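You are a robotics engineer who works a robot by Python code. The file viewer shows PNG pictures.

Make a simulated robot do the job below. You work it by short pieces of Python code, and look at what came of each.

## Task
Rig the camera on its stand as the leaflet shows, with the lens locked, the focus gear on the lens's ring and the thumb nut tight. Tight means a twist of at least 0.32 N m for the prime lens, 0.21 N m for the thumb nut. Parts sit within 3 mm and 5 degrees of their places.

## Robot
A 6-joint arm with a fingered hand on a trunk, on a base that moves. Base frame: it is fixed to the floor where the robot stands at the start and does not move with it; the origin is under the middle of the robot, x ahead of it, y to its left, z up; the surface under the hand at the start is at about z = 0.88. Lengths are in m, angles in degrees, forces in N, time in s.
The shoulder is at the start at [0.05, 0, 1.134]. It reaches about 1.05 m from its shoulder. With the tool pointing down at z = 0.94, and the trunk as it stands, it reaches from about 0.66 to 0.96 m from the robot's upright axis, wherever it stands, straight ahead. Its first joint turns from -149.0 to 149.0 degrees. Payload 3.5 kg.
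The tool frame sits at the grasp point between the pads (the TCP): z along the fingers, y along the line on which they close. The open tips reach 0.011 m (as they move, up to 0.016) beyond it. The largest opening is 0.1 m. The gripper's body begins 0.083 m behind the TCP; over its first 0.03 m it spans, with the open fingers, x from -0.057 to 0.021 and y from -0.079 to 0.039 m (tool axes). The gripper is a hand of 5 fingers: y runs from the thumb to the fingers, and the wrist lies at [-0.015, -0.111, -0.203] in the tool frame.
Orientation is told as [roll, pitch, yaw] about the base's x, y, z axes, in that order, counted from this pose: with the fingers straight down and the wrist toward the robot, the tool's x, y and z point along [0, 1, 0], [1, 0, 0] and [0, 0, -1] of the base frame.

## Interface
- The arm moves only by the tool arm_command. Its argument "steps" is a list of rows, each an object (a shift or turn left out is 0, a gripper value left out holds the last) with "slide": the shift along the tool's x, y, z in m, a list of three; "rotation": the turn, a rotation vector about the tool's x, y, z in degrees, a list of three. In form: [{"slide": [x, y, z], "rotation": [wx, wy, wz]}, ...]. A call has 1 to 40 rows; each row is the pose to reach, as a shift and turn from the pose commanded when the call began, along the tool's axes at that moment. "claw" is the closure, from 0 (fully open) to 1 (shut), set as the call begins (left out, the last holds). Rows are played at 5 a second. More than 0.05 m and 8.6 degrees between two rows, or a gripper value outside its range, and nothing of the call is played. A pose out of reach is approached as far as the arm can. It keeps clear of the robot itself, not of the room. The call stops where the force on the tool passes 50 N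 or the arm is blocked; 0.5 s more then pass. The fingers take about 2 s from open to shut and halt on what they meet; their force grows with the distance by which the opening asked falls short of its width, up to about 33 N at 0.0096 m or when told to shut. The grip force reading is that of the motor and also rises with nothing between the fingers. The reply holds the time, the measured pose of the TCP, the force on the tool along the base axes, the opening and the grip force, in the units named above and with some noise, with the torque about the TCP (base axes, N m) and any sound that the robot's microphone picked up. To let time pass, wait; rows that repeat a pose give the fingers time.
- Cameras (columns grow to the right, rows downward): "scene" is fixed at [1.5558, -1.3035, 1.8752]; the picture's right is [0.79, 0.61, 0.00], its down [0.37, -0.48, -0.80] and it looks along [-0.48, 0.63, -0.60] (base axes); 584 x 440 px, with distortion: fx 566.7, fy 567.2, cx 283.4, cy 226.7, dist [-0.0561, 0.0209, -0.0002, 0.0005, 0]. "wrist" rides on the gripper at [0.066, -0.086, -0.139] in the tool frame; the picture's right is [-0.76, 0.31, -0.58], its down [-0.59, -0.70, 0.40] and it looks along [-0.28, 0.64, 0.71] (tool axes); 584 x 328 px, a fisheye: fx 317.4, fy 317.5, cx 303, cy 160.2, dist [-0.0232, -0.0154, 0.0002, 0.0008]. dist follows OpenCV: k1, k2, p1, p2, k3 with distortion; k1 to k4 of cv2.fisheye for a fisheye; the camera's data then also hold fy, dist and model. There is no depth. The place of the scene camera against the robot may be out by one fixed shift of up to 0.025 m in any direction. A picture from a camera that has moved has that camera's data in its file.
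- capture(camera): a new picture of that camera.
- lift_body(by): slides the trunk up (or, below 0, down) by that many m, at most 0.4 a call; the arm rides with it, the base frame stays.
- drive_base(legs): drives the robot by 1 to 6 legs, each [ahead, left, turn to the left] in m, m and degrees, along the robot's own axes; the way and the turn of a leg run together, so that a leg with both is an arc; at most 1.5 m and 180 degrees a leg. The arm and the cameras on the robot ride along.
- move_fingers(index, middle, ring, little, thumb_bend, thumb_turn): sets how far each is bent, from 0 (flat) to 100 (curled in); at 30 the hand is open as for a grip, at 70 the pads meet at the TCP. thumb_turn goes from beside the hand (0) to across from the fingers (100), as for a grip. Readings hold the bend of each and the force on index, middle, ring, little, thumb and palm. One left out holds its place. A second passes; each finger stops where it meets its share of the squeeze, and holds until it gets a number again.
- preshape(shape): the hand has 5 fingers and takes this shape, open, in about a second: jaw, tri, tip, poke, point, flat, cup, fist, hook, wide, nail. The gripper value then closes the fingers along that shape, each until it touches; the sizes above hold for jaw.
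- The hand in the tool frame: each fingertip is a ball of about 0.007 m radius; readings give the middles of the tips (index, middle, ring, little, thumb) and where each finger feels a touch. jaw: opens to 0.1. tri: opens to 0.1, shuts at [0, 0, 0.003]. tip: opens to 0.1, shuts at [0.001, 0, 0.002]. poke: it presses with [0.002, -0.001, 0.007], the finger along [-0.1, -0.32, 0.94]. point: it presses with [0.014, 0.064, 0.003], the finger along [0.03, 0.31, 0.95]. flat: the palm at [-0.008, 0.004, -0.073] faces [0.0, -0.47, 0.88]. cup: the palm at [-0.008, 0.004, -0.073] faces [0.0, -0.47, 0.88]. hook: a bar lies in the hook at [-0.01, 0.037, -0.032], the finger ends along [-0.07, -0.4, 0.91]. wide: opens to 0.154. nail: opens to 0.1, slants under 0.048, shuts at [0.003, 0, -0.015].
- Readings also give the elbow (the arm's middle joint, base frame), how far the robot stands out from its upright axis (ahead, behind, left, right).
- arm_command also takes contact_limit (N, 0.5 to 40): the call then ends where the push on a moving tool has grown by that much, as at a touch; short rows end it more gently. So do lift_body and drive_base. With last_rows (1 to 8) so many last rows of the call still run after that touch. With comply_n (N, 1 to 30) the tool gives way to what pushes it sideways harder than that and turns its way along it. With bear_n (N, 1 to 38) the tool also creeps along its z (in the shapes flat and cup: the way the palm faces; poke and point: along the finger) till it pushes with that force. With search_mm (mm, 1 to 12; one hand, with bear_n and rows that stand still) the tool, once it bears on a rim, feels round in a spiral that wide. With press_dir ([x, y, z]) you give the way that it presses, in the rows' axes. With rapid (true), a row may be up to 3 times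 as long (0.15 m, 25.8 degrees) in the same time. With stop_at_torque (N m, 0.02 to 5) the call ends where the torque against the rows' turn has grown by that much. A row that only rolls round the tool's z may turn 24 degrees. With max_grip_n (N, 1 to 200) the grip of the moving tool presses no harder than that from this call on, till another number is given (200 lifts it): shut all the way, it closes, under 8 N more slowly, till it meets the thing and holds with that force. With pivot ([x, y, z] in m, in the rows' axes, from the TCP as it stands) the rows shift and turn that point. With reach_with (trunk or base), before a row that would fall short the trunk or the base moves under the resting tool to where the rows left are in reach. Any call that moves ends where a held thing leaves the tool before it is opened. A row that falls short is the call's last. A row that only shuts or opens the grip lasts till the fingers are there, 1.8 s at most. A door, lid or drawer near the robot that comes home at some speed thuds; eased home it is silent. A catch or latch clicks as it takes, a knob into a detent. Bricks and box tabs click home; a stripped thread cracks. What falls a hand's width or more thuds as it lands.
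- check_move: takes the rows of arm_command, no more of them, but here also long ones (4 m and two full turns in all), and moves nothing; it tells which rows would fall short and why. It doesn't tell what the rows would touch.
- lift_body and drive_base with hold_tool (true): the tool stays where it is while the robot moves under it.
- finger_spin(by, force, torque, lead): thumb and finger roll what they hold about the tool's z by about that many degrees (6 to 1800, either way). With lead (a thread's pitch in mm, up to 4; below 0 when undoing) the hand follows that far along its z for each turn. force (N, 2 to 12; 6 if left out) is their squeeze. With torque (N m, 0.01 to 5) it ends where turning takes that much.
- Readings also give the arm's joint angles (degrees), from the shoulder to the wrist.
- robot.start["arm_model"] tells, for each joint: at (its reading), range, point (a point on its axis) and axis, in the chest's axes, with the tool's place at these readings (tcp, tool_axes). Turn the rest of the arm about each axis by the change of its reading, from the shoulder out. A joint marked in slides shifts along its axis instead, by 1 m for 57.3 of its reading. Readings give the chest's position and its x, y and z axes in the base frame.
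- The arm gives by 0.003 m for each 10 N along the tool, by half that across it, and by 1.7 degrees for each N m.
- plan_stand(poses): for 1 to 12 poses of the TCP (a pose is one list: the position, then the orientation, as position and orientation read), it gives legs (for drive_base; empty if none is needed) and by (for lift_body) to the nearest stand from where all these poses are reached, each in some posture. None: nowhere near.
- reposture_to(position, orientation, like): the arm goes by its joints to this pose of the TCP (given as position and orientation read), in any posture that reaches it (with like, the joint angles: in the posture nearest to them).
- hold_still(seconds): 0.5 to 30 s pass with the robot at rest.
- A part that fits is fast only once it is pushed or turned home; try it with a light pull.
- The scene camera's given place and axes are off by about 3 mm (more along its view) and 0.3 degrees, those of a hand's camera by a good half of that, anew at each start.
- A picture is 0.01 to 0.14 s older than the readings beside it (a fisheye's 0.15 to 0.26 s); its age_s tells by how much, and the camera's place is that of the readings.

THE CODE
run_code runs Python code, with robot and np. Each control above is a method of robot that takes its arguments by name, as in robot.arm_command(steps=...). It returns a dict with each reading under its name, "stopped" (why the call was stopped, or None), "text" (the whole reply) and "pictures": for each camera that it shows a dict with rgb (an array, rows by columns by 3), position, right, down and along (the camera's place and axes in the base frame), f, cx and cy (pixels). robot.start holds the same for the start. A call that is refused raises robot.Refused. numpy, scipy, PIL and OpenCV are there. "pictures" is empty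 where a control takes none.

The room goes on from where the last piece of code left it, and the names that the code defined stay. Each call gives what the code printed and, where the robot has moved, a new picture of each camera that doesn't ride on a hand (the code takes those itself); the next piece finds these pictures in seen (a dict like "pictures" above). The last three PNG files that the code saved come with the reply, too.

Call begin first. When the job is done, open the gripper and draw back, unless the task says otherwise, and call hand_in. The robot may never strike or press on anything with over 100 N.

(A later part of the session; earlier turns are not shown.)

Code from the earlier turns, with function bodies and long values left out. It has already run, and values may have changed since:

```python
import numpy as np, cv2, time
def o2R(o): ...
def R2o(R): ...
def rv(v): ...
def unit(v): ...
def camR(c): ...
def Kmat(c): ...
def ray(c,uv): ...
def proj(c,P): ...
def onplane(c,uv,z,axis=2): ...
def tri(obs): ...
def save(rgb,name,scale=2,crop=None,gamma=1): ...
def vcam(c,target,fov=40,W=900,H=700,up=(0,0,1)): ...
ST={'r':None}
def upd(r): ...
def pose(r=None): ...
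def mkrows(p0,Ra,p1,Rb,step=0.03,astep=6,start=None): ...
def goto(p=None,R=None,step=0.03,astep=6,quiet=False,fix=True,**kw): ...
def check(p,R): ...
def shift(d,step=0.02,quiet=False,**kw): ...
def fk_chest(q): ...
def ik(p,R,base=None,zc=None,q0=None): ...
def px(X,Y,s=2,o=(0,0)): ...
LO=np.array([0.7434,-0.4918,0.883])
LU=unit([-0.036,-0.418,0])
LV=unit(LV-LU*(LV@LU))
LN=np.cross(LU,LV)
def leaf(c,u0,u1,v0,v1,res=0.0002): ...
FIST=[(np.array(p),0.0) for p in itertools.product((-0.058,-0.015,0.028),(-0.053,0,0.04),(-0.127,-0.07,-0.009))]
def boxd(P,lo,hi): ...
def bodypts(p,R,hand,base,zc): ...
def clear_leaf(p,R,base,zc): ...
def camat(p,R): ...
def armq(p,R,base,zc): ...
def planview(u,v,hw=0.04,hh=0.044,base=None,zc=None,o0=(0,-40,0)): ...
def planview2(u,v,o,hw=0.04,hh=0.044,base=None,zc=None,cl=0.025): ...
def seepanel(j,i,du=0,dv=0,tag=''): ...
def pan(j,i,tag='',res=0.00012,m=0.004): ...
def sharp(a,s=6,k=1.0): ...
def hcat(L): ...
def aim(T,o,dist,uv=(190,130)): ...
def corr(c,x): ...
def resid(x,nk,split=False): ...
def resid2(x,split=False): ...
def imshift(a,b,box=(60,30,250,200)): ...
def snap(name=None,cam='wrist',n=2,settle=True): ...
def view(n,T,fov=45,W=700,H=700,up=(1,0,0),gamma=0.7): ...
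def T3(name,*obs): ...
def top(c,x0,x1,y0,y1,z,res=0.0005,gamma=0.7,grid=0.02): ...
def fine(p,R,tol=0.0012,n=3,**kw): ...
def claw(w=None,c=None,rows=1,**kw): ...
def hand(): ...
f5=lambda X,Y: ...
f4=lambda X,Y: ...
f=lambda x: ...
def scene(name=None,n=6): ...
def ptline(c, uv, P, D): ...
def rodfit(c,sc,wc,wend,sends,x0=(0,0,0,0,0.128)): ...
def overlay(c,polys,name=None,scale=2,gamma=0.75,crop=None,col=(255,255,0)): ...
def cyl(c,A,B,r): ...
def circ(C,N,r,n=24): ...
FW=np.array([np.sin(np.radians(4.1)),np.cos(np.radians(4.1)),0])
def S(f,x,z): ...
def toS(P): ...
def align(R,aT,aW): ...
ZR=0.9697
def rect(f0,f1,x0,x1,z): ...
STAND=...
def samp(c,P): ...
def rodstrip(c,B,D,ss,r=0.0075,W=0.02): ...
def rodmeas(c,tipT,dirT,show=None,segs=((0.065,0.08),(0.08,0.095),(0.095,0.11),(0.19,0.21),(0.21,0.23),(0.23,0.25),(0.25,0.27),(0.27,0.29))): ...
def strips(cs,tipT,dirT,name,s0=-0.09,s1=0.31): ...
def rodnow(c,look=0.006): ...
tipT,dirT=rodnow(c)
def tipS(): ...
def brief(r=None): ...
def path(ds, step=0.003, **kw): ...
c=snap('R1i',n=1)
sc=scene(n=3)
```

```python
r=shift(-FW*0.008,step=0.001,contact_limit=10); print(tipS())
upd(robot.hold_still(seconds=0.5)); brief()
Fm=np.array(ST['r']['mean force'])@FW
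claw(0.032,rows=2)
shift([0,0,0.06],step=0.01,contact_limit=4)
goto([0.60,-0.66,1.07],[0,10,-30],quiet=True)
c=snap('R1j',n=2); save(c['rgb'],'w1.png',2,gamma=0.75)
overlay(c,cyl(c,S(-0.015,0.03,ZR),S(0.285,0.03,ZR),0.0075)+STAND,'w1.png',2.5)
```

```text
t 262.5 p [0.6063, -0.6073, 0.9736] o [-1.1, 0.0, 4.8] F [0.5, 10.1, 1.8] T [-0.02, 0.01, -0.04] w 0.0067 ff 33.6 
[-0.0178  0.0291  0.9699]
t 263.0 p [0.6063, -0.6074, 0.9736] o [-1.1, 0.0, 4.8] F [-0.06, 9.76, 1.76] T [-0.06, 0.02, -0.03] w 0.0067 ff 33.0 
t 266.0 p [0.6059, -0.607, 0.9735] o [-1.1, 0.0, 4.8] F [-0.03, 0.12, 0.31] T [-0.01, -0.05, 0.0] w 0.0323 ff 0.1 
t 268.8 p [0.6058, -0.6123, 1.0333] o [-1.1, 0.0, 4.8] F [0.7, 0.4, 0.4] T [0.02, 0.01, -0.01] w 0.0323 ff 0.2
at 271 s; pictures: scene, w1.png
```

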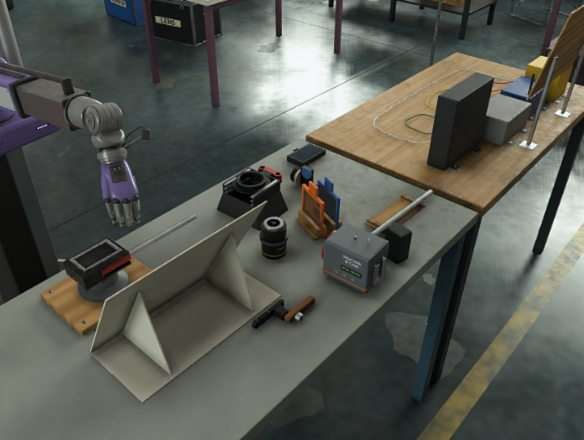

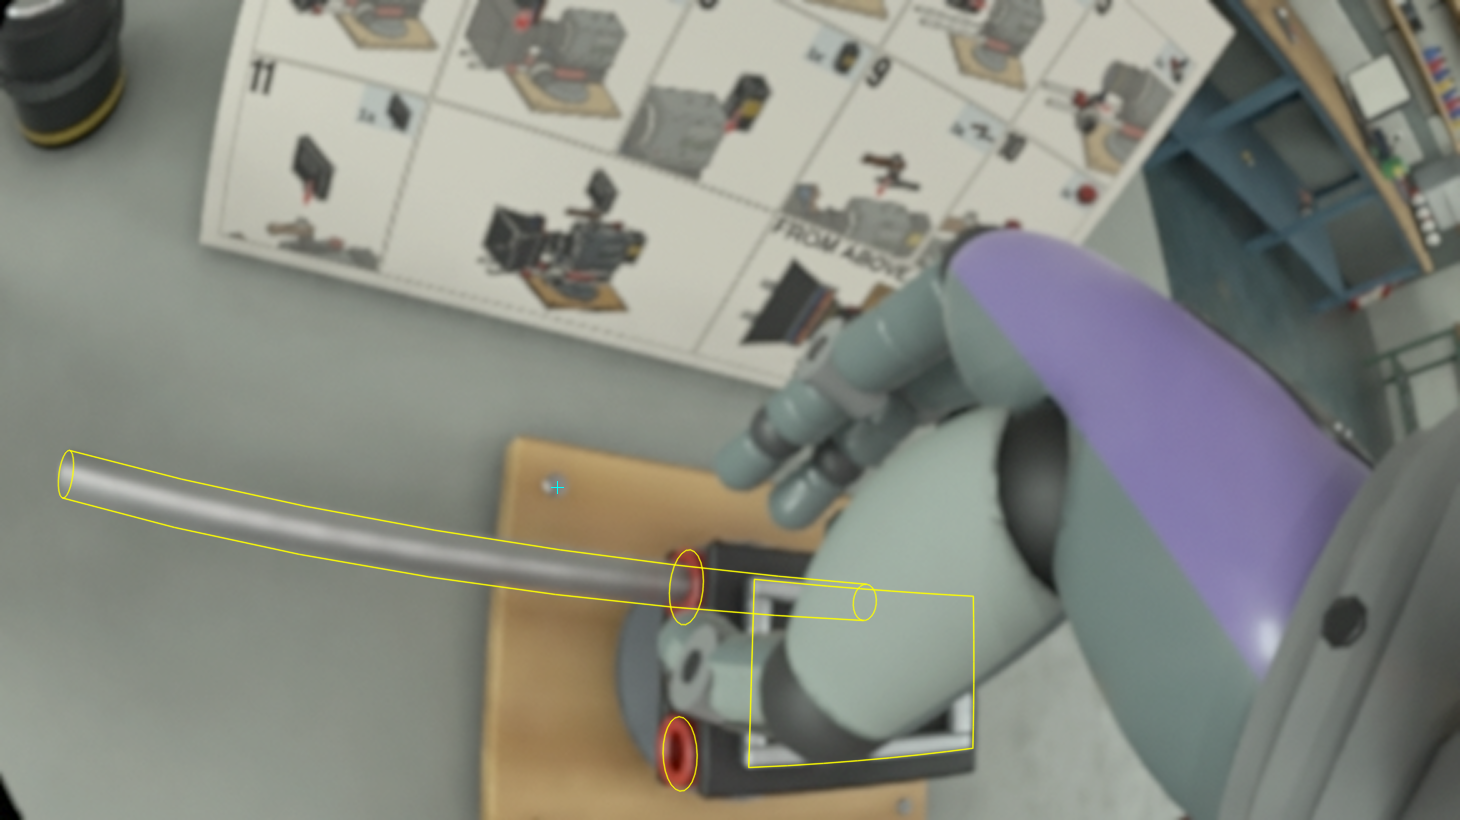

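```python
goto([0.58,-0.50,1.17],[0,0,-5],quiet=True)
def base_to(x,y,h=0,order='yx'):
    bx,by,bh=ST['r']['robot x, y, heading']; d=rv([0,0,-bh])@np.array([x-bx,y-by,0])
    legs=[[0,d[1],0],[d[0],0,0]] if order=='yx' else [[d[0],0,0],[0,d[1],0]]
    legs=[l for l in legs if np.abs(l).max()>0.005]
    if abs(h-bh)>1.5: legs.append([0,0,h-bh])
    r=upd(robot.drive_base(legs=[[float(t) for t in l] for l in legs])); brief(); print('base',r['robot x, y, heading'])
base_to(0.16,-0.2)
goto([1.017,-0.03,1.1],[0,0,-5.1],quiet=True)
goto([1.017,-0.03,0.97],[0,0,-5.1])
c=snap('R2'); save(top(c,0.92,1.08,-0.2,0.14,0.904,0.0003),'w1.png',1)
```

```text
t 278.0 p [0.9671, -0.1005, 1.1703] o [0.1, 0.0, -5.0] F [-1.0, 0.6, 1.0] T [-0.02, 0.0, 0.01] w 0.0323 ff 0.0 
base [0.182, -0.1926, -0.5]
t 280.8 p [1.0151, -0.031, 0.9681] o [0.1, 0.1, -5.0] F [-0.3, 0.0, -0.6] T [0.01, 0.0, -0.02] w 0.0323 ff 0.0
at 281 s; pictures: scene, w1.png
```

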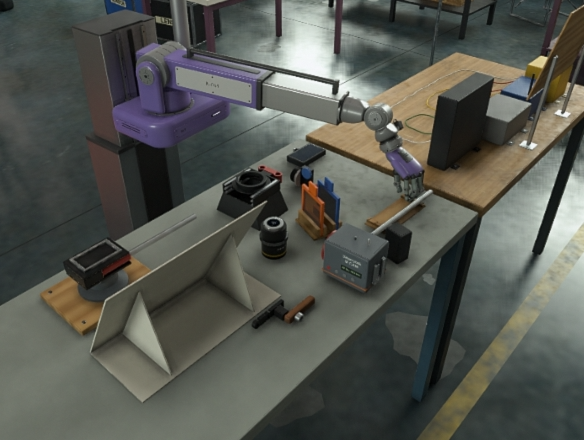

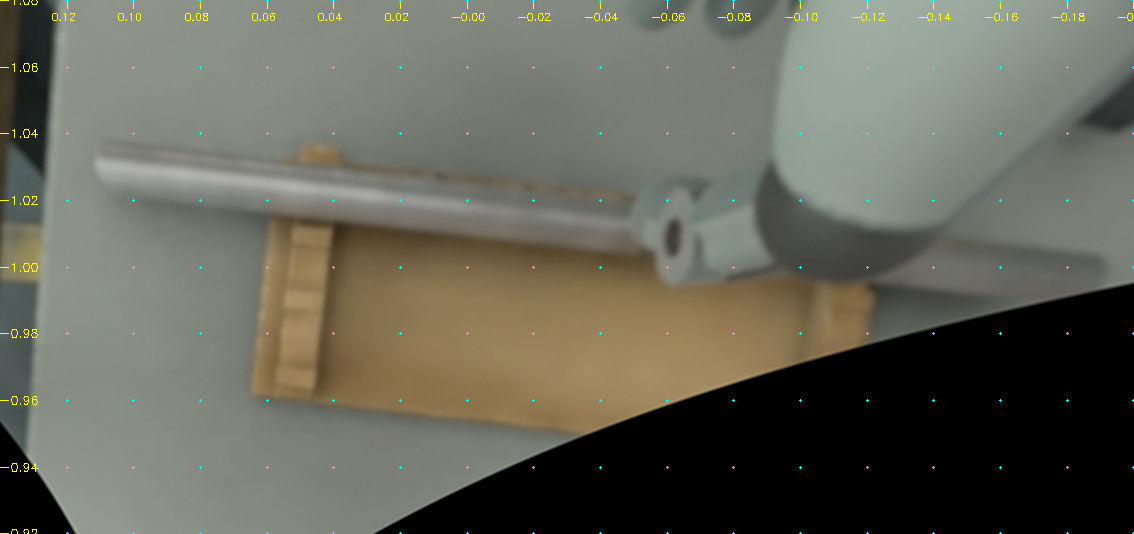

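```python
o=[0,0,-2.5]
fine([1.014,-0.032,0.93],o,contact_limit=4)
fine([1.014,-0.032,0.9045],o,contact_limit=4)
r=claw(c=1,rows=3,max_grip_n=25); hand()
shift([0,0,0.012],step=0.004,contact_limit=8)
shift([0,0,0.15],step=0.015)
goto([0.92,-0.12,1.15],[0,0,-5],step=0.02,quiet=True)
base_to(-0.22,-0.59,order='xy')
goto([0.52,-0.48,1.10],[0,0,0],step=0.02); hand()
c=snap('R2e',n=2); sc=scene('R2es',n=5); sc['tcp']=c['tcp']
tipT=np.array([-0.158,-0.014,0.002]); dirT=unit([1,0.09,0])
strips([c,sc],tipT,dirT,'w1.png',s0=-0.03)
```

```text
t 284.6 p [1.0141, -0.0326, 0.9296] o [0.3, 0.2, -2.3] F [0.6, 0.7, -0.1] T [0.04, 0.0, 0.02] w 0.0323 ff 0.1 
t 287.1 p [1.0149, -0.0326, 0.9034] o [0.0, -0.4, -2.4] F [-0.4, -0.2, 0.4] T [0.0, -0.01, 0.0] w 0.0323 ff 0.1 
t 289.0 p [1.0151, -0.0322, 0.9034] o [0.0, -0.3, -2.3] F [-0.13, 0.08, 0.26] T [0.01, -0.03, 0.07] w 0.0097 ff 25.1 
bend [67.0, 68.0, 70.0, 70.0, 65.0, 100.0] ff [10.7, 7.6, 3.4, 0.0, 21.6, 0.1] tips [[0.0066, 0.0112, 0.0031], [-0.0111, 0.0094, 0.0037], [-0.0276, 0.0079, 0.0], [-0.0416, 0.0089, -0.012], [0.001, -0.0127, 0.0019]] {'touch': [[0.006, 0.008, 0.003], [-0.0102, 0.005, 0.0037], [-0.027, 0.0027, 0.0008], None, [0.0004, -0.0077, 0.0015]]}
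t 290.3 p [1.0149, -0.0312, 0.9145] o [0.0, -0.3, -2.4] F [0.1, 0.2, -0.3] T [-0.01, 0.0, 0.02] w 0.0089 ff 24.4 
t 293.0 p [1.0162, -0.0302, 1.064] o [0.0, -0.3, -2.4] F [0.2, -0.4, -0.9] T [0.02, -0.04, -0.01] w 0.0076 ff 25.2 
t 299.7 p [0.5194, -0.5078, 1.1519] o [-0.3, 0.2, -4.9] F [-0.4, 0.0, -1.0] T [0.03, 0.0, 0.01] w 0.0082 ff 25.6 
base [-0.2241, -0.5854, -0.3]
t 300.8 p [0.5199, -0.4794, 1.0986] o [-0.1, -0.1, -0.1] F [0.4, -0.6, -1.0] T [-0.02, 0.02, 0.01] w 0.0082 ff 25.4 
bend [69.0, 69.0, 71.0, 70.0, 65.0, 100.0] ff [10.7, 7.4, 4.2, 0.1, 22.3, 0.1] tips [[0.0073, 0.0098, 0.0032], [-0.0104, 0.0079, 0.003], [-0.0267, 0.0057, 0.0001], [-0.0416, 0.0089, -0.012], [0.0006, -0.0134, 0.0029]] {'touch': [[0.0067, 0.0065, 0.0036], [-0.0089, 0.0041, 0.0036], [-0.0258, 0.0026, 0.0021], None, [-0.0004, -0.0105, 0.0032]]}
n(tool) [-0.0747  0.8304 -0.5522]
n(tool) [-0.0507  0.563   0.8249]
at 301 s; pictures: scene, w1.png
```

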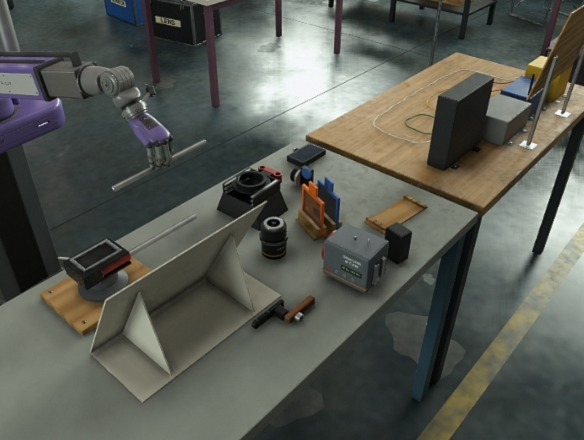

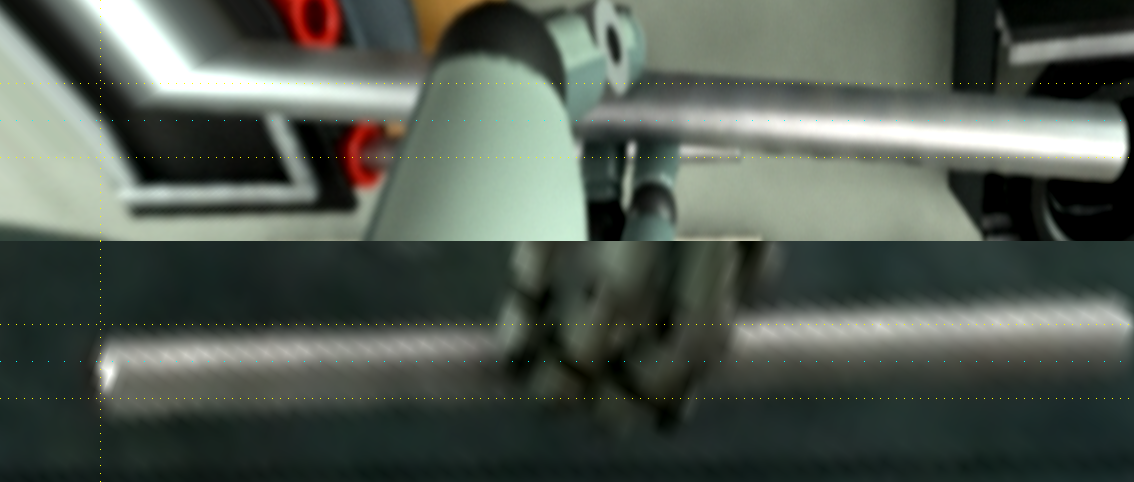

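```python
def rodcorr(cs,ms):
    # ms: per camera ((s0,px0),(s1,px1)) centre rows in the strip (0..240)
    global tipT,dirT
    N=[];A=[];Bv=[]
    for c,((s0,y0),(s1,y1)) in zip(cs,ms):
        p,R=c['tcp']; a,ts,n=rodstrip(c,p+R@tipT,R@dirT,np.array([0.1])); N.append(R.T@n)
        o0,o1=(y0-120)*0.0002,(y1-120)*0.0002; sl=(o1-o0)/(s1-s0); A.append(o0-sl*s0); Bv.append(sl)
    M=np.array(N+[dirT]); tipT=tipT+np.linalg.solve(M,A+[0]); dirT=unit(dirT+np.linalg.solve(M,Bv+[0])); print(tipT,dirT)
rodcorr([c,sc],[((0.06,86),(0.29,141)),((0.01,377-241-4),(0.29,339-241-4))])
Rr=align(o2R([0,0,2]),dirT,FW); print(R2o(Rr))
pt=S(0.066+0.012,-0.03,ZR)-Rr@tipT
goto(pt+[0,0.01,0.05],Rr,step=0.02,quiet=True)
goto(pt,Rr,step=0.02,contact_limit=3)
c=snap('R2f',n=1); sc=scene('R2fs',n=3); sc['tcp']=c['tcp']; print(tipS())
strips([c,sc],tipT,dirT,'w1.png',s0=-0.03)
```

```text
[-0.1574 -0.0205  0.0097] [ 0.9923  0.1138 -0.0496]
[-2.8254  0.3129  2.4365]
t 305.1 p [0.555, -0.5211, 0.9714] o [-3.1, 0.3, 2.5] F [0.6, -0.2, -1.3] T [0.0, 0.02, 0.01] w 0.0081 ff 24.9 
[ 0.0788 -0.0302  0.9705]
n(tool) [-0.1221  0.8229 -0.5549]
n(tool) [-0.0353  0.6413  0.7665]
at 306 s; pictures: scene, w1.png
```

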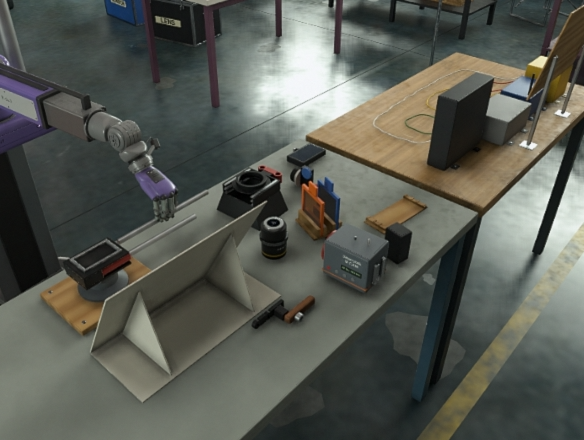

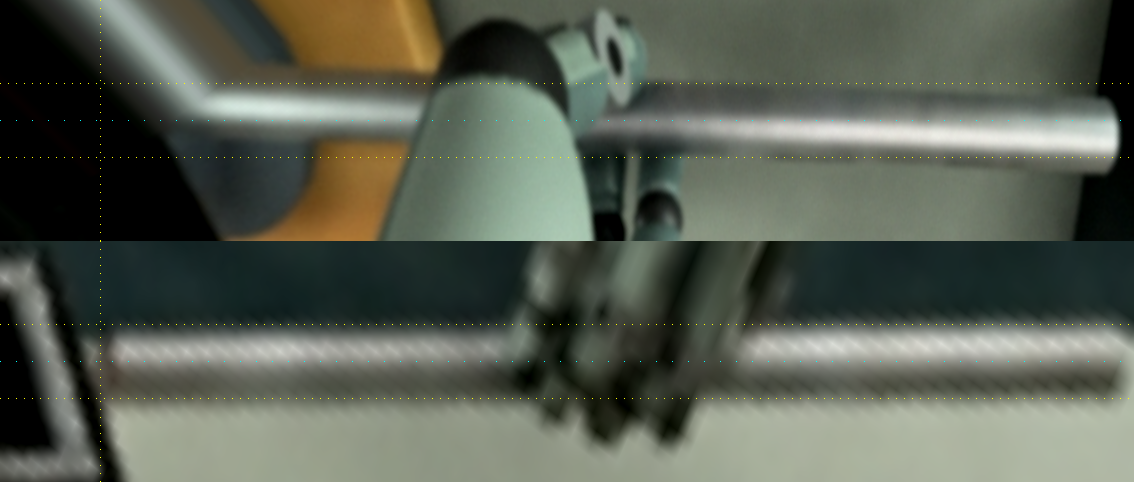

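```python
rodcorr([c,sc],[((0.075,104.5),(0.29,134.5)),((0.02,371-241-4),(0.28,362-241-4))])
shift(FW*0.01,quiet=True)
upd(robot.move_fingers(ring=55,little=55)); brief(); hand()
for i in range(3):
    c=snap(n=1); o,n=rodmeas(c,tipT,dirT,segs=((0.18,0.2),(0.2,0.22),(0.22,0.24),(0.24,0.26),(0.26,0.28))); print(ST['r']['t'],(o[:,1]*1000).round(1)); robot.hold_still(seconds=1.5)
c=snap('R2g',n=1); sc=scene('R2gs',n=3); sc['tcp']=c['tcp']; print(tipS()); hand()
strips([c,sc],tipT,dirT,'w1.png',s0=-0.03)
```

```text
[-0.1568 -0.0237  0.0142] [ 0.9886  0.1312 -0.0733]
t 307.3 p [0.5555, -0.5117, 0.9707] o [-3.1, 0.2, 2.5] F [0.1, -0.12, -0.91] T [0.02, 0.02, 0.02] w 0.0101 ff 20.6 
bend [69.0, 66.0, 56.0, 55.0, 65.0, 100.0] ff [10.2, 9.8, 0.0, 0.0, 19.8, 0.0] tips [[0.0073, 0.0098, 0.0032], [-0.0125, 0.0103, 0.0034], [-0.0267, 0.0251, -0.0005], [-0.042, 0.0282, -0.0116], [-0.0018, -0.0128, 0.0025]] {'touch': [[0.0056, 0.0065, 0.0023], [-0.0124, 0.0074, 0.0036], None, None, [-0.0023, -0.0086, 0.002]]}
307.8 [-5.   4.  -4.8 -3.6 -5.8]
309.8 [-5.   4.4 -0.2 -3.4 -5.6]
311.8 [-5.   3.6 -0.  -3.2 -4.6]
[ 0.088  -0.0338  0.9651]
bend [69.0, 66.0, 56.0, 55.0, 65.0, 100.0] ff [10.1, 9.7, 0.0, 0.0, 19.6, 0.1] tips [[0.0073, 0.0098, 0.0032], [-0.0106, 0.0105, 0.0037], [-0.0267, 0.0251, -0.0005], [-0.042, 0.0282, -0.0116], [-0.0018, -0.0128, 0.0025]] {'touch': [[0.0058, 0.0056, 0.0014], [-0.0123, 0.0077, 0.0038], None, None, [-0.0016, -0.0096, 0.003]]}
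n(tool) [-0.1497  0.8161 -0.5582]
n(tool) [-0.0291  0.6455  0.7632]
at 314 s; pictures: scene, w1.png
```

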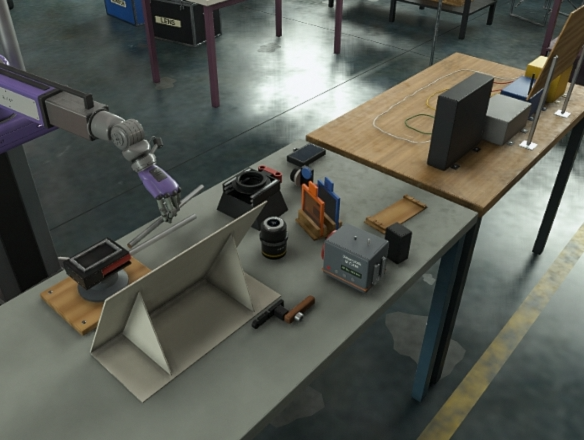

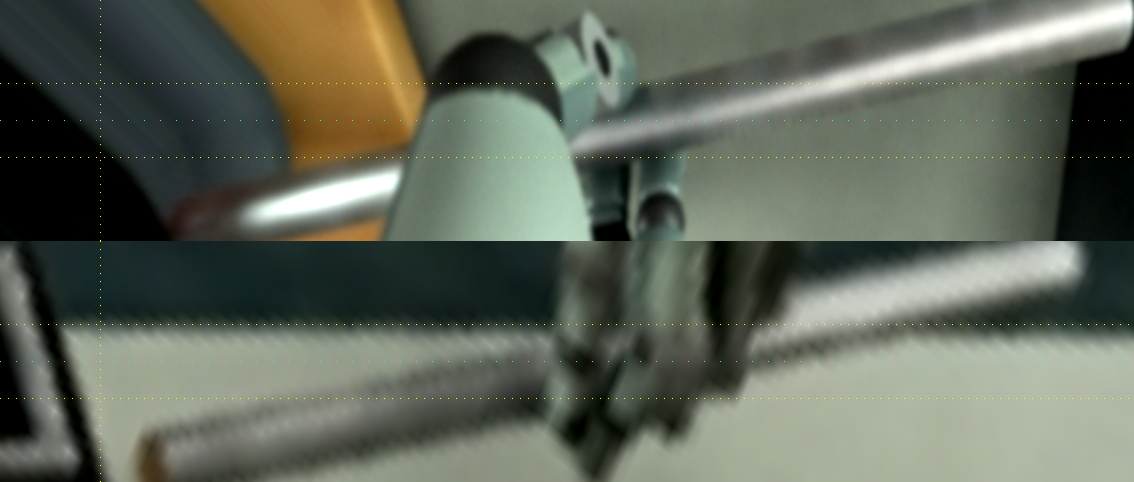

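```python
rodcorr([c,sc],[((0.06,204),(0.29,30)),((0.02,219-4),(0.28,24-4))])
Rr=align(o2R([0,0,-4]),dirT,FW); print(R2o(Rr))
pt=S(0.066+0.012,-0.03,ZR)-Rr@tipT
goto(pt,Rr,step=0.01,astep=3,contact_limit=3)
for i in range(3):
    c=snap(n=1); o,n=rodmeas(c,tipT,dirT,segs=((0.18,0.2),(0.2,0.22),(0.22,0.24),(0.24,0.26),(0.26,0.28))); print(ST['r']['t'],(o[:,1]*1000).round(1)); robot.hold_still(seconds=1.0)
c=snap('R2g',n=1); sc=scene('R2gs',n=3); sc['tcp']=c['tcp']; print(tipS()); hand()
strips([c,sc],tipT,dirT,'w1.png',s0=-0.03)
```

```text
[-0.161   0.0083  0.0157] [ 0.9929 -0.0668 -0.0983]
[-5.6417 -0.1839 -7.9305]
t 315.2 p [0.5574, -0.5172, 0.9698] o [-5.4, 0.1, -8.1] F [0.7, -0.1, -0.6] T [-0.01, 0.0, -0.03] w 0.0101 ff 19.8 
315.7 [-1.  -1.  -1.  -0.8 -0.8]
317.2 [-0.8 -1.  -1.  -0.8 -0.8]
318.7 [-0.8 -1.  -1.4 -0.8 -0.8]
[ 0.0797 -0.0287  0.9693]
bend [69.0, 66.0, 56.0, 55.0, 65.0, 100.0] ff [10.0, 9.6, 0.0, 0.0, 19.7, 0.1] tips [[0.0073, 0.0098, 0.0032], [-0.0106, 0.0105, 0.0037], [-0.0267, 0.0251, -0.0005], [-0.042, 0.0282, -0.0116], [-0.0018, -0.0128, 0.0025]] {'touch': [[0.0055, 0.0061, 0.0019], [-0.0114, 0.0068, 0.0048], None, None, [-0.0015, -0.0091, 0.0026]]}
n(tool) [ 0.0059  0.8536 -0.5208]
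n(tool) [0.1182 0.6442 0.7557]
at 320 s; pictures: scene, w1.png
```

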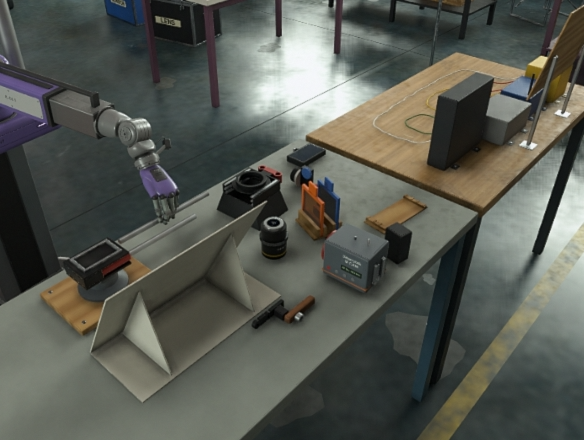

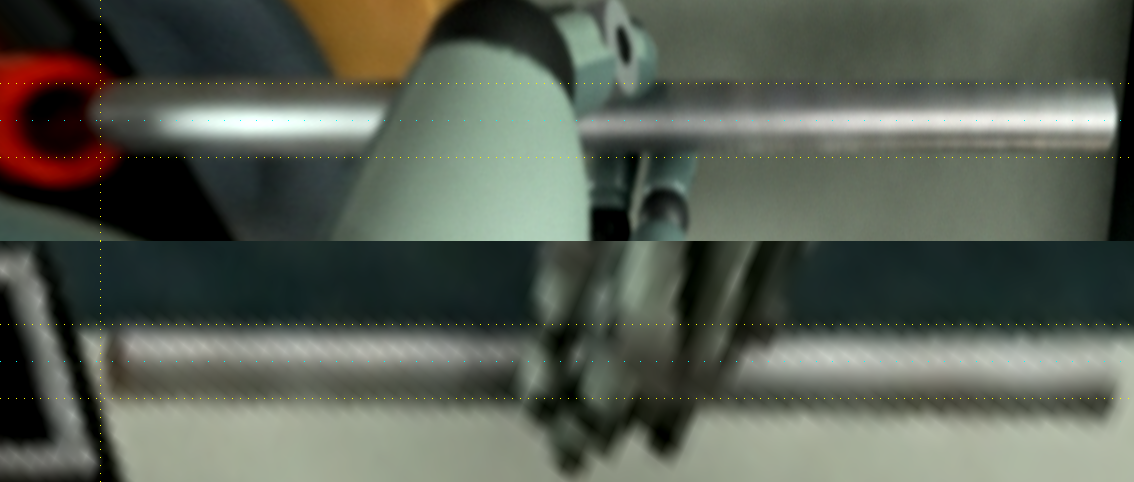

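```python
r=shift(-FW*0.026,step=0.002,contact_limit=4); print(tipS())
c=snap(n=1); brief(); sc=scene(n=3); sc['tcp']=c['tcp']
strips([c,sc],tipT,dirT,'w1.png',s0=-0.03)
```

```text
t 323.3 p [0.5522, -0.5439, 0.9724] o [-5.4, 0.1, -8.0] F [-0.7, -0.1, -0.7] T [0.03, 0.02, 0.02] w 0.0101 ff 19.6 
[ 0.0527 -0.032   0.9719]
t 323.9 p [0.5522, -0.5438, 0.9723] o [-5.4, 0.1, -8.0] F [-0.31, 0.08, -1.18] T [0.04, -0.01, -0.01] w 0.0101 ff 20.1 
n(tool) [ 0.0059  0.8536 -0.5208]
n(tool) [0.1182 0.643  0.7567]
at 324 s; pictures: scene, w1.png
```

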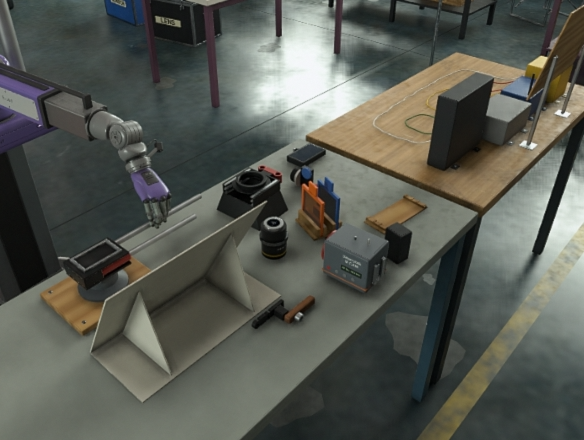

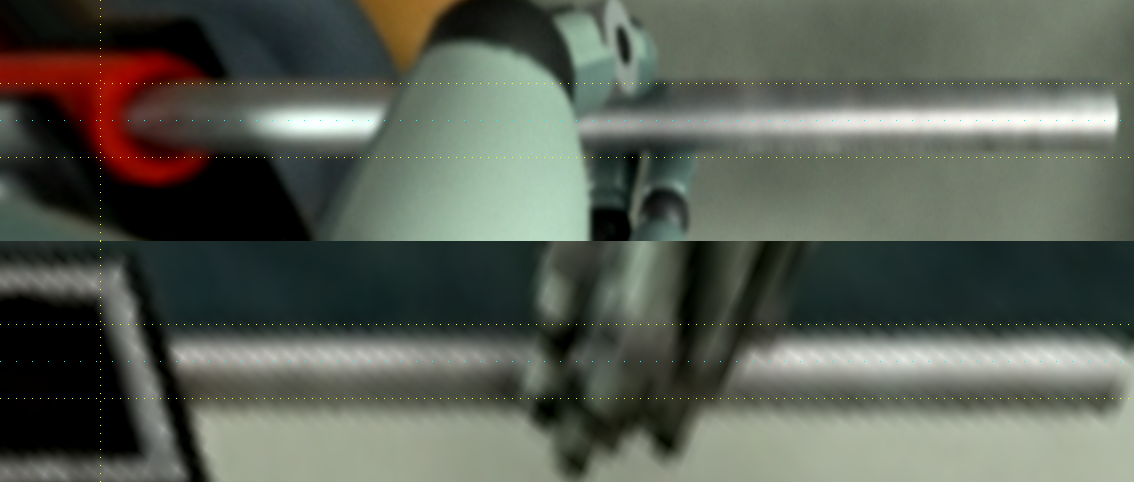

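```python
for i in range(4):
    t=tipS()
    r=shift(-FW*0.02,step=0.004,contact_limit=6); print(tipS())
    if r['stopped']: break
upd(robot.hold_still(seconds=0.5)); brief()
r=shift(-FW*0.005,step=0.001,contact_limit=10); print(tipS())
upd(robot.hold_still(seconds=0.5)); brief()
c=snap(n=1); brief(); sc=scene(n=3); sc['tcp']=c['tcp']
strips([c,sc],tipT,dirT,'w1.png',s0=-0.03)
```

```text
t 325.2 p [0.5533, -0.5634, 0.9711] o [-5.4, 0.1, -8.0] F [-0.3, -0.1, -1.1] T [-0.02, 0.0, 0.0] w 0.0101 ff 19.1 
[ 0.0334 -0.0295  0.9706]
t 326.6 p [0.5506, -0.5846, 0.9708] o [-5.4, 0.1, -8.0] F [0.1, 0.3, -1.9] T [-0.01, 0.0, -0.01] w 0.0101 ff 19.9 
[ 0.012  -0.0307  0.9703]
t 328.1 p [0.5489, -0.6029, 0.9718] o [-5.4, 0.1, -8.0] F [-0.5, 1.4, 0.2] T [0.04, 0.02, -0.01] w 0.0101 ff 19.1 
[-0.0063 -0.0311  0.9713]
t 329.7 p [0.5491, -0.6166, 0.9718] o [-5.4, 0.1, -8.0] F [0.3, 2.5, 0.3] T [0.02, 0.03, -0.01] w 0.01 ff 20.6 STOP:stopped in row 5: the force on the tool changed by as much as was asked; the commanded pose now lies on the ro
[-0.02   -0.0299  0.9713]
t 330.2 p [0.5491, -0.6166, 0.9718] o [-5.4, 0.1, -8.0] F [0.04, 3.04, -0.05] T [-0.01, -0.02, 0.02] w 0.01 ff 20.4 
t 331.5 p [0.5487, -0.6178, 0.9716] o [-5.2, -0.1, -8.0] F [1.8, 10.8, -0.1] T [0.06, 0.02, 0.06] w 0.0099 ff 20.2 
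[-0.0212 -0.0302  0.9705]
t 332.1 p [0.5487, -0.6178, 0.9716] o [-5.2, -0.1, -8.0] F [1.43, 11.61, -0.2] T [0.03, 0.01, 0.06] w 0.0099 ff 20.2 
t 332.6 p [0.5487, -0.6179, 0.9716] o [-5.2, -0.1, -8.0] F [0.98, 11.71, 0.0] T [-0.01, 0.03, 0.02] w 0.0099 ff 20.3 
n(tool) [ 0.0059  0.8536 -0.5208]
n(tool) [0.1182 0.6432 0.7566]
at 333 s; pictures: scene, w1.png
```

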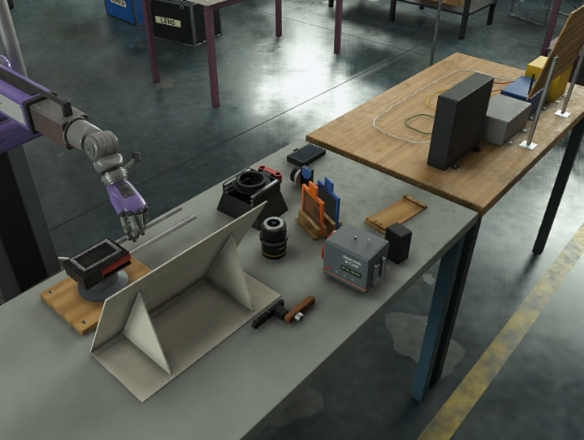

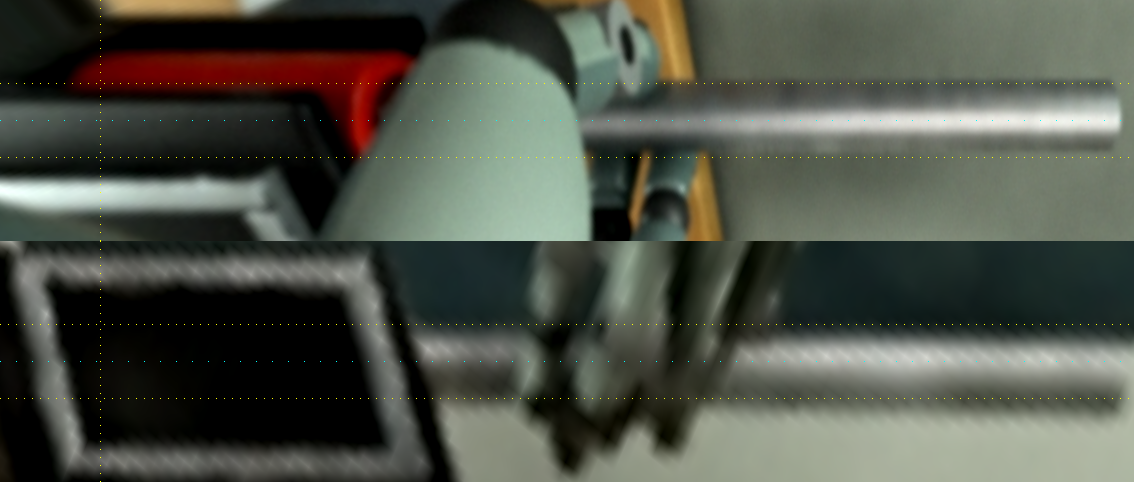

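```python
claw(0.034,rows=2); hand()
shift([0,0,0.06],step=0.01,contact_limit=4)
goto([0.60,-0.56,1.05],[0,15,-10],quiet=True)
c=snap('R2j',n=2)
RODS=lambda c: cyl(c,S(-0.015,0.03,ZR),S(0.285,0.03,ZR),0.0075)+cyl(c,S(-0.015,-0.03,ZR),S(0.285,-0.03,ZR),0.0075)
overlay(c,RODS(c)+STAND,'w1.png',2.5)
goto([0.56,-0.50,1.06],[-20,5,-45],quiet=True)
c=snap('R2k',n=2);overlay(c,RODS(c)+STAND,'w2.png',2.5)
```

```text
t 335.2 p [0.5478, -0.6202, 0.9717] o [-5.5, 0.0, -7.9] F [0.15, 1.7, 0.26] T [0.01, 0.03, 0.0] w 0.0351 ff 0.1 
bend [56.0, 56.0, 56.0, 57.0, 56.0, 100.0] ff [0.0, 0.0, 0.1, 0.0, 0.0, 0.0] tips [[0.0059, 0.0231, 0.0038], [-0.0116, 0.0252, 0.004], [-0.0288, 0.0242, 0.0001], [-0.0418, 0.0251, -0.0106], [0.0005, -0.0241, 0.0027]] {}
t 338.0 p [0.546, -0.6211, 1.0316] o [-5.5, 0.0, -7.9] F [-0.3, -0.3, 0.2] T [0.0, 0.03, -0.02] w 0.0348 ff 0.0
at 342 s; pictures: scene, w1.png, w2.png
```

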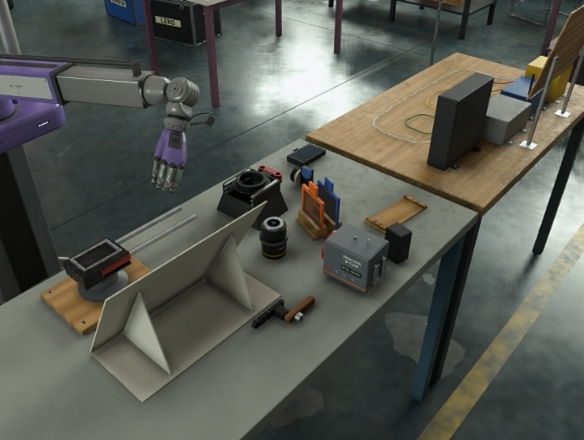

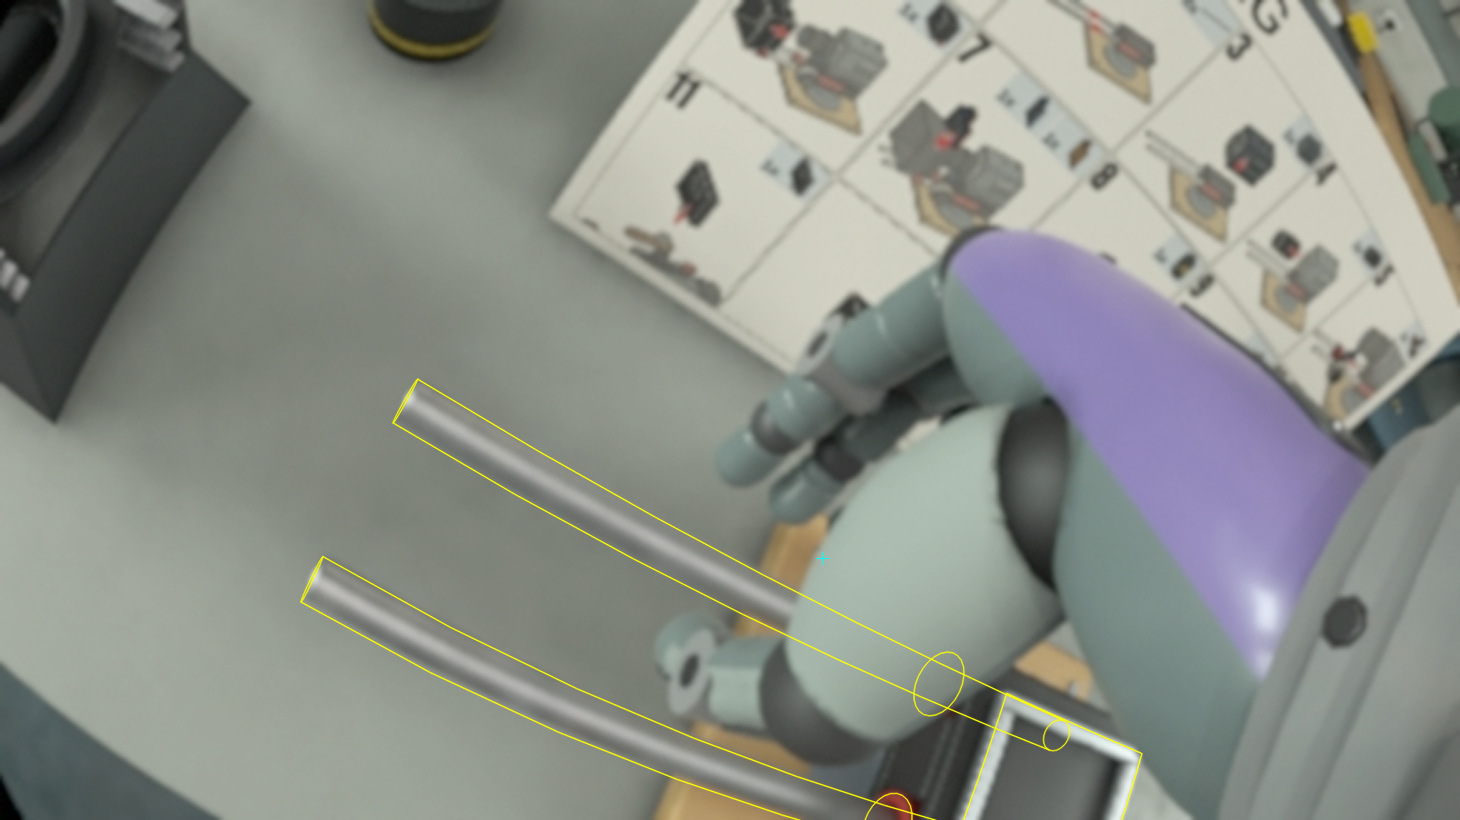

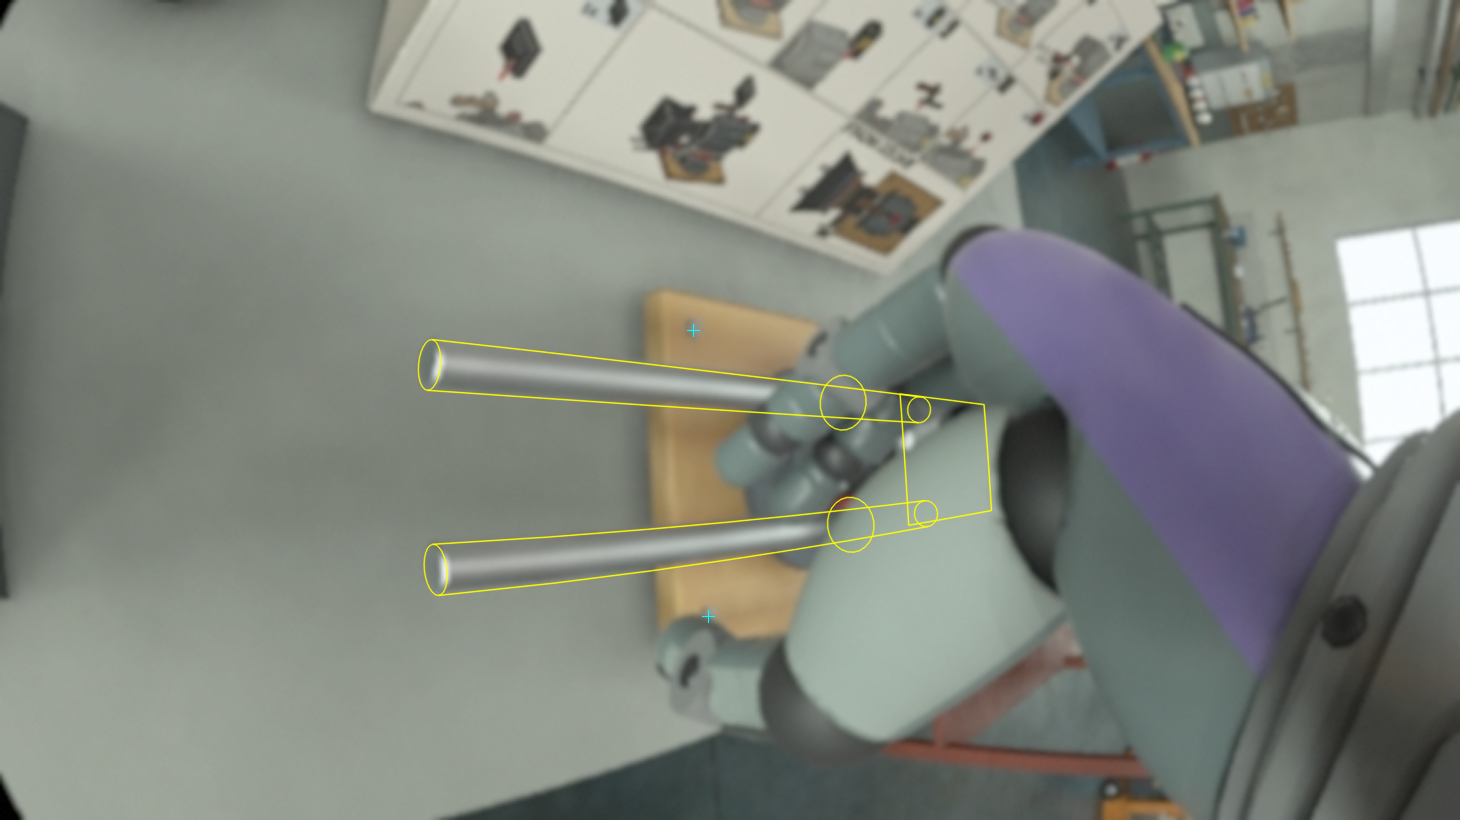

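```python
goto([0.58,-0.48,1.17],[0,0,0],quiet=True)
upd(robot.preshape(shape='fist'))
base_to(0.18,-0.25)
OBS={'leaf':None}
def clear_all(p,R,hand=FIST,boxes=(),base=None,zc=None):
    base=base or ST['r']['robot x, y, heading']; zc=zc or ST['r']['chest position'][2]
    if np.shape(R)==(3,): R=o2R(R)
    P,r=bodypts(np.array(p),R,hand,base,zc); L=(P-LO)@np.array([LU,LV,LN]).T
    d={'leaf':boxd(L,[0,0,-0.01],[0.42,0.303,0]),'table':P[:,2]-0.88}
    for k,(lo,hi) in boxes.items(): d[k]=boxd(P,lo,hi)
    return {k:round(float((v-r).min()),3) for k,v in d.items()}
BOX=dict(body=([0.955,-0.39,0.8],[1.11,-0.285,1.02]),batt=([1.05,-0.24,0.8],[1.11,-0.17,0.98]),filt=([0.77,-0.28,0.8],[0.91,-0.15,1.03]),lens=([0.775,-0.425,0.8],[0.855,-0.345,0.98]),matte=([0.55,-0.34,0.8],[0.72,-0.18,0.98]),mon=([0.9,0.22,0.8],[1.15,0.6,1.13]))
T=[1.03,-0.338,0.96]
cands=[((0,15,0),0.27,(150,200)),((0,-10,0),0.28,(190,130)),((-30,0,-40),0.27,(190,130)),((0,0,50),0.30,(190,130)),((0,-30,-20),0.27,(190,150))]
VB=[]
for o,d,uv in cands:
    p=aim(T,o,d,uv); print(o,p,clear_all(p,o,boxes=BOX),ik(p,o),ray(camat(p,o2R(o)),uv)); VB.append((p,o))
```

```text
t 350.4 p [0.9829, -0.1481, 1.1713] o [0.1, -0.1, -0.4] F [-0.1, -0.4, 0.1] T [-0.02, 0.01, -0.02] w 0.0 ff 0.1 
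base [0.1798, -0.2467, -1.0]
(0, 15, 0) [ 1.0564 -0.4119  1.0721] {'leaf': 0.102, 'table': 0.19, 'body': 0.05, 'batt': 0.17, 'filt': 0.156, 'lens': 0.191, 'matte': 0.193, 'mon': 0.539} (array([ 12. ,  96.5,   0. ,  18.2,   4.9, -75. , -13.3]), True) [ 0.0823  0.0306 -0.9961]
(0, -10, 0) [ 0.946  -0.4184  1.0394] {'leaf': 0.028, 'table': 0.159, 'body': 0.03, 'batt': 0.181, 'filt': 0.111, 'lens': 0.07, 'matte': 0.164, 'mon': 0.542} (array([ 16.8,  91.2,   0. ,   7. ,  17.7, -47.1, -24.7]), True) [ 0.6942  0.0527 -0.7179]
(-30, 0, -40) [ 0.9642 -0.3179  1.0731] {'leaf': 0.149, 'table': 0.187, 'body': 0.047, 'batt': 0.123, 'filt': 0.049, 'lens': 0.137, 'matte': 0.179, 'mon': 0.352} (array([ -6.7,  93.9,   0. ,  13.3, -45.5, -85. ,  35.8]), True) [ 0.1916 -0.6413 -0.743 ]
(0, 0, 50) [ 1.0409 -0.4517  1.0694] {'leaf': 0.045, 'table': 0.198, 'body': 0.06, 'batt': 0.19, 'filt': 0.189, 'lens': 0.171, 'matte': 0.185, 'mon': 0.621} (array([ 20.6,  94.6,   0. ,  19. ,  35. , -82.8, -72.4]), True) [ 0.3189  0.4621 -0.8275]
(0, -30, -20) [ 0.9203 -0.3724  1.0136] {'leaf': 0.082, 'table': 0.115, 'body': 0.021, 'batt': 0.16, 'filt': 0.026, 'lens': 0.015, 'matte': 0.08, 'mon': 0.455} (array([  7. ,  81.7,   0. ,   1.8, -36.8, -18.8,  40. ]), True) [ 0.8287 -0.285  -0.4817]
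at 350 s; pictures: scene
```

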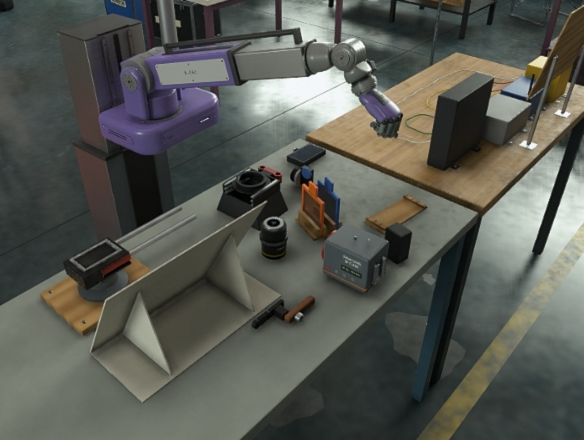

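```python
for k,dz in ((2,0),(4,0.04),(1,0.02),(0,0.01),(3,0.01)):
    p,o=VB[k]; p=p+[0,0,dz]
    if k==1: p=p+[0,0.02,0]
    r=goto(p,o,quiet=True,contact_limit=6 if k in(4,1) else 40) if k in (4,1) else goto(p,o,quiet=True)
    if r['stopped']: brief(); break
    snap(f'B{k}',n=3)
V=[view(f'B{k}',[1.03,-0.338,0.96],48,up=(1,0,0) if k==0 else (0,0,1)) for k in range(5)]
save(hcat([v['rgb'] for v in V[:2]]),'w1.png',1);save(hcat([v['rgb'] for v in V[2:4]]),'w2.png',1);save(hcat([v['rgb'] for v in V[4:]]),'w3.png',1)
```

```text
at 364 s; pictures: scene, w1.png, w2.png, w3.png
```

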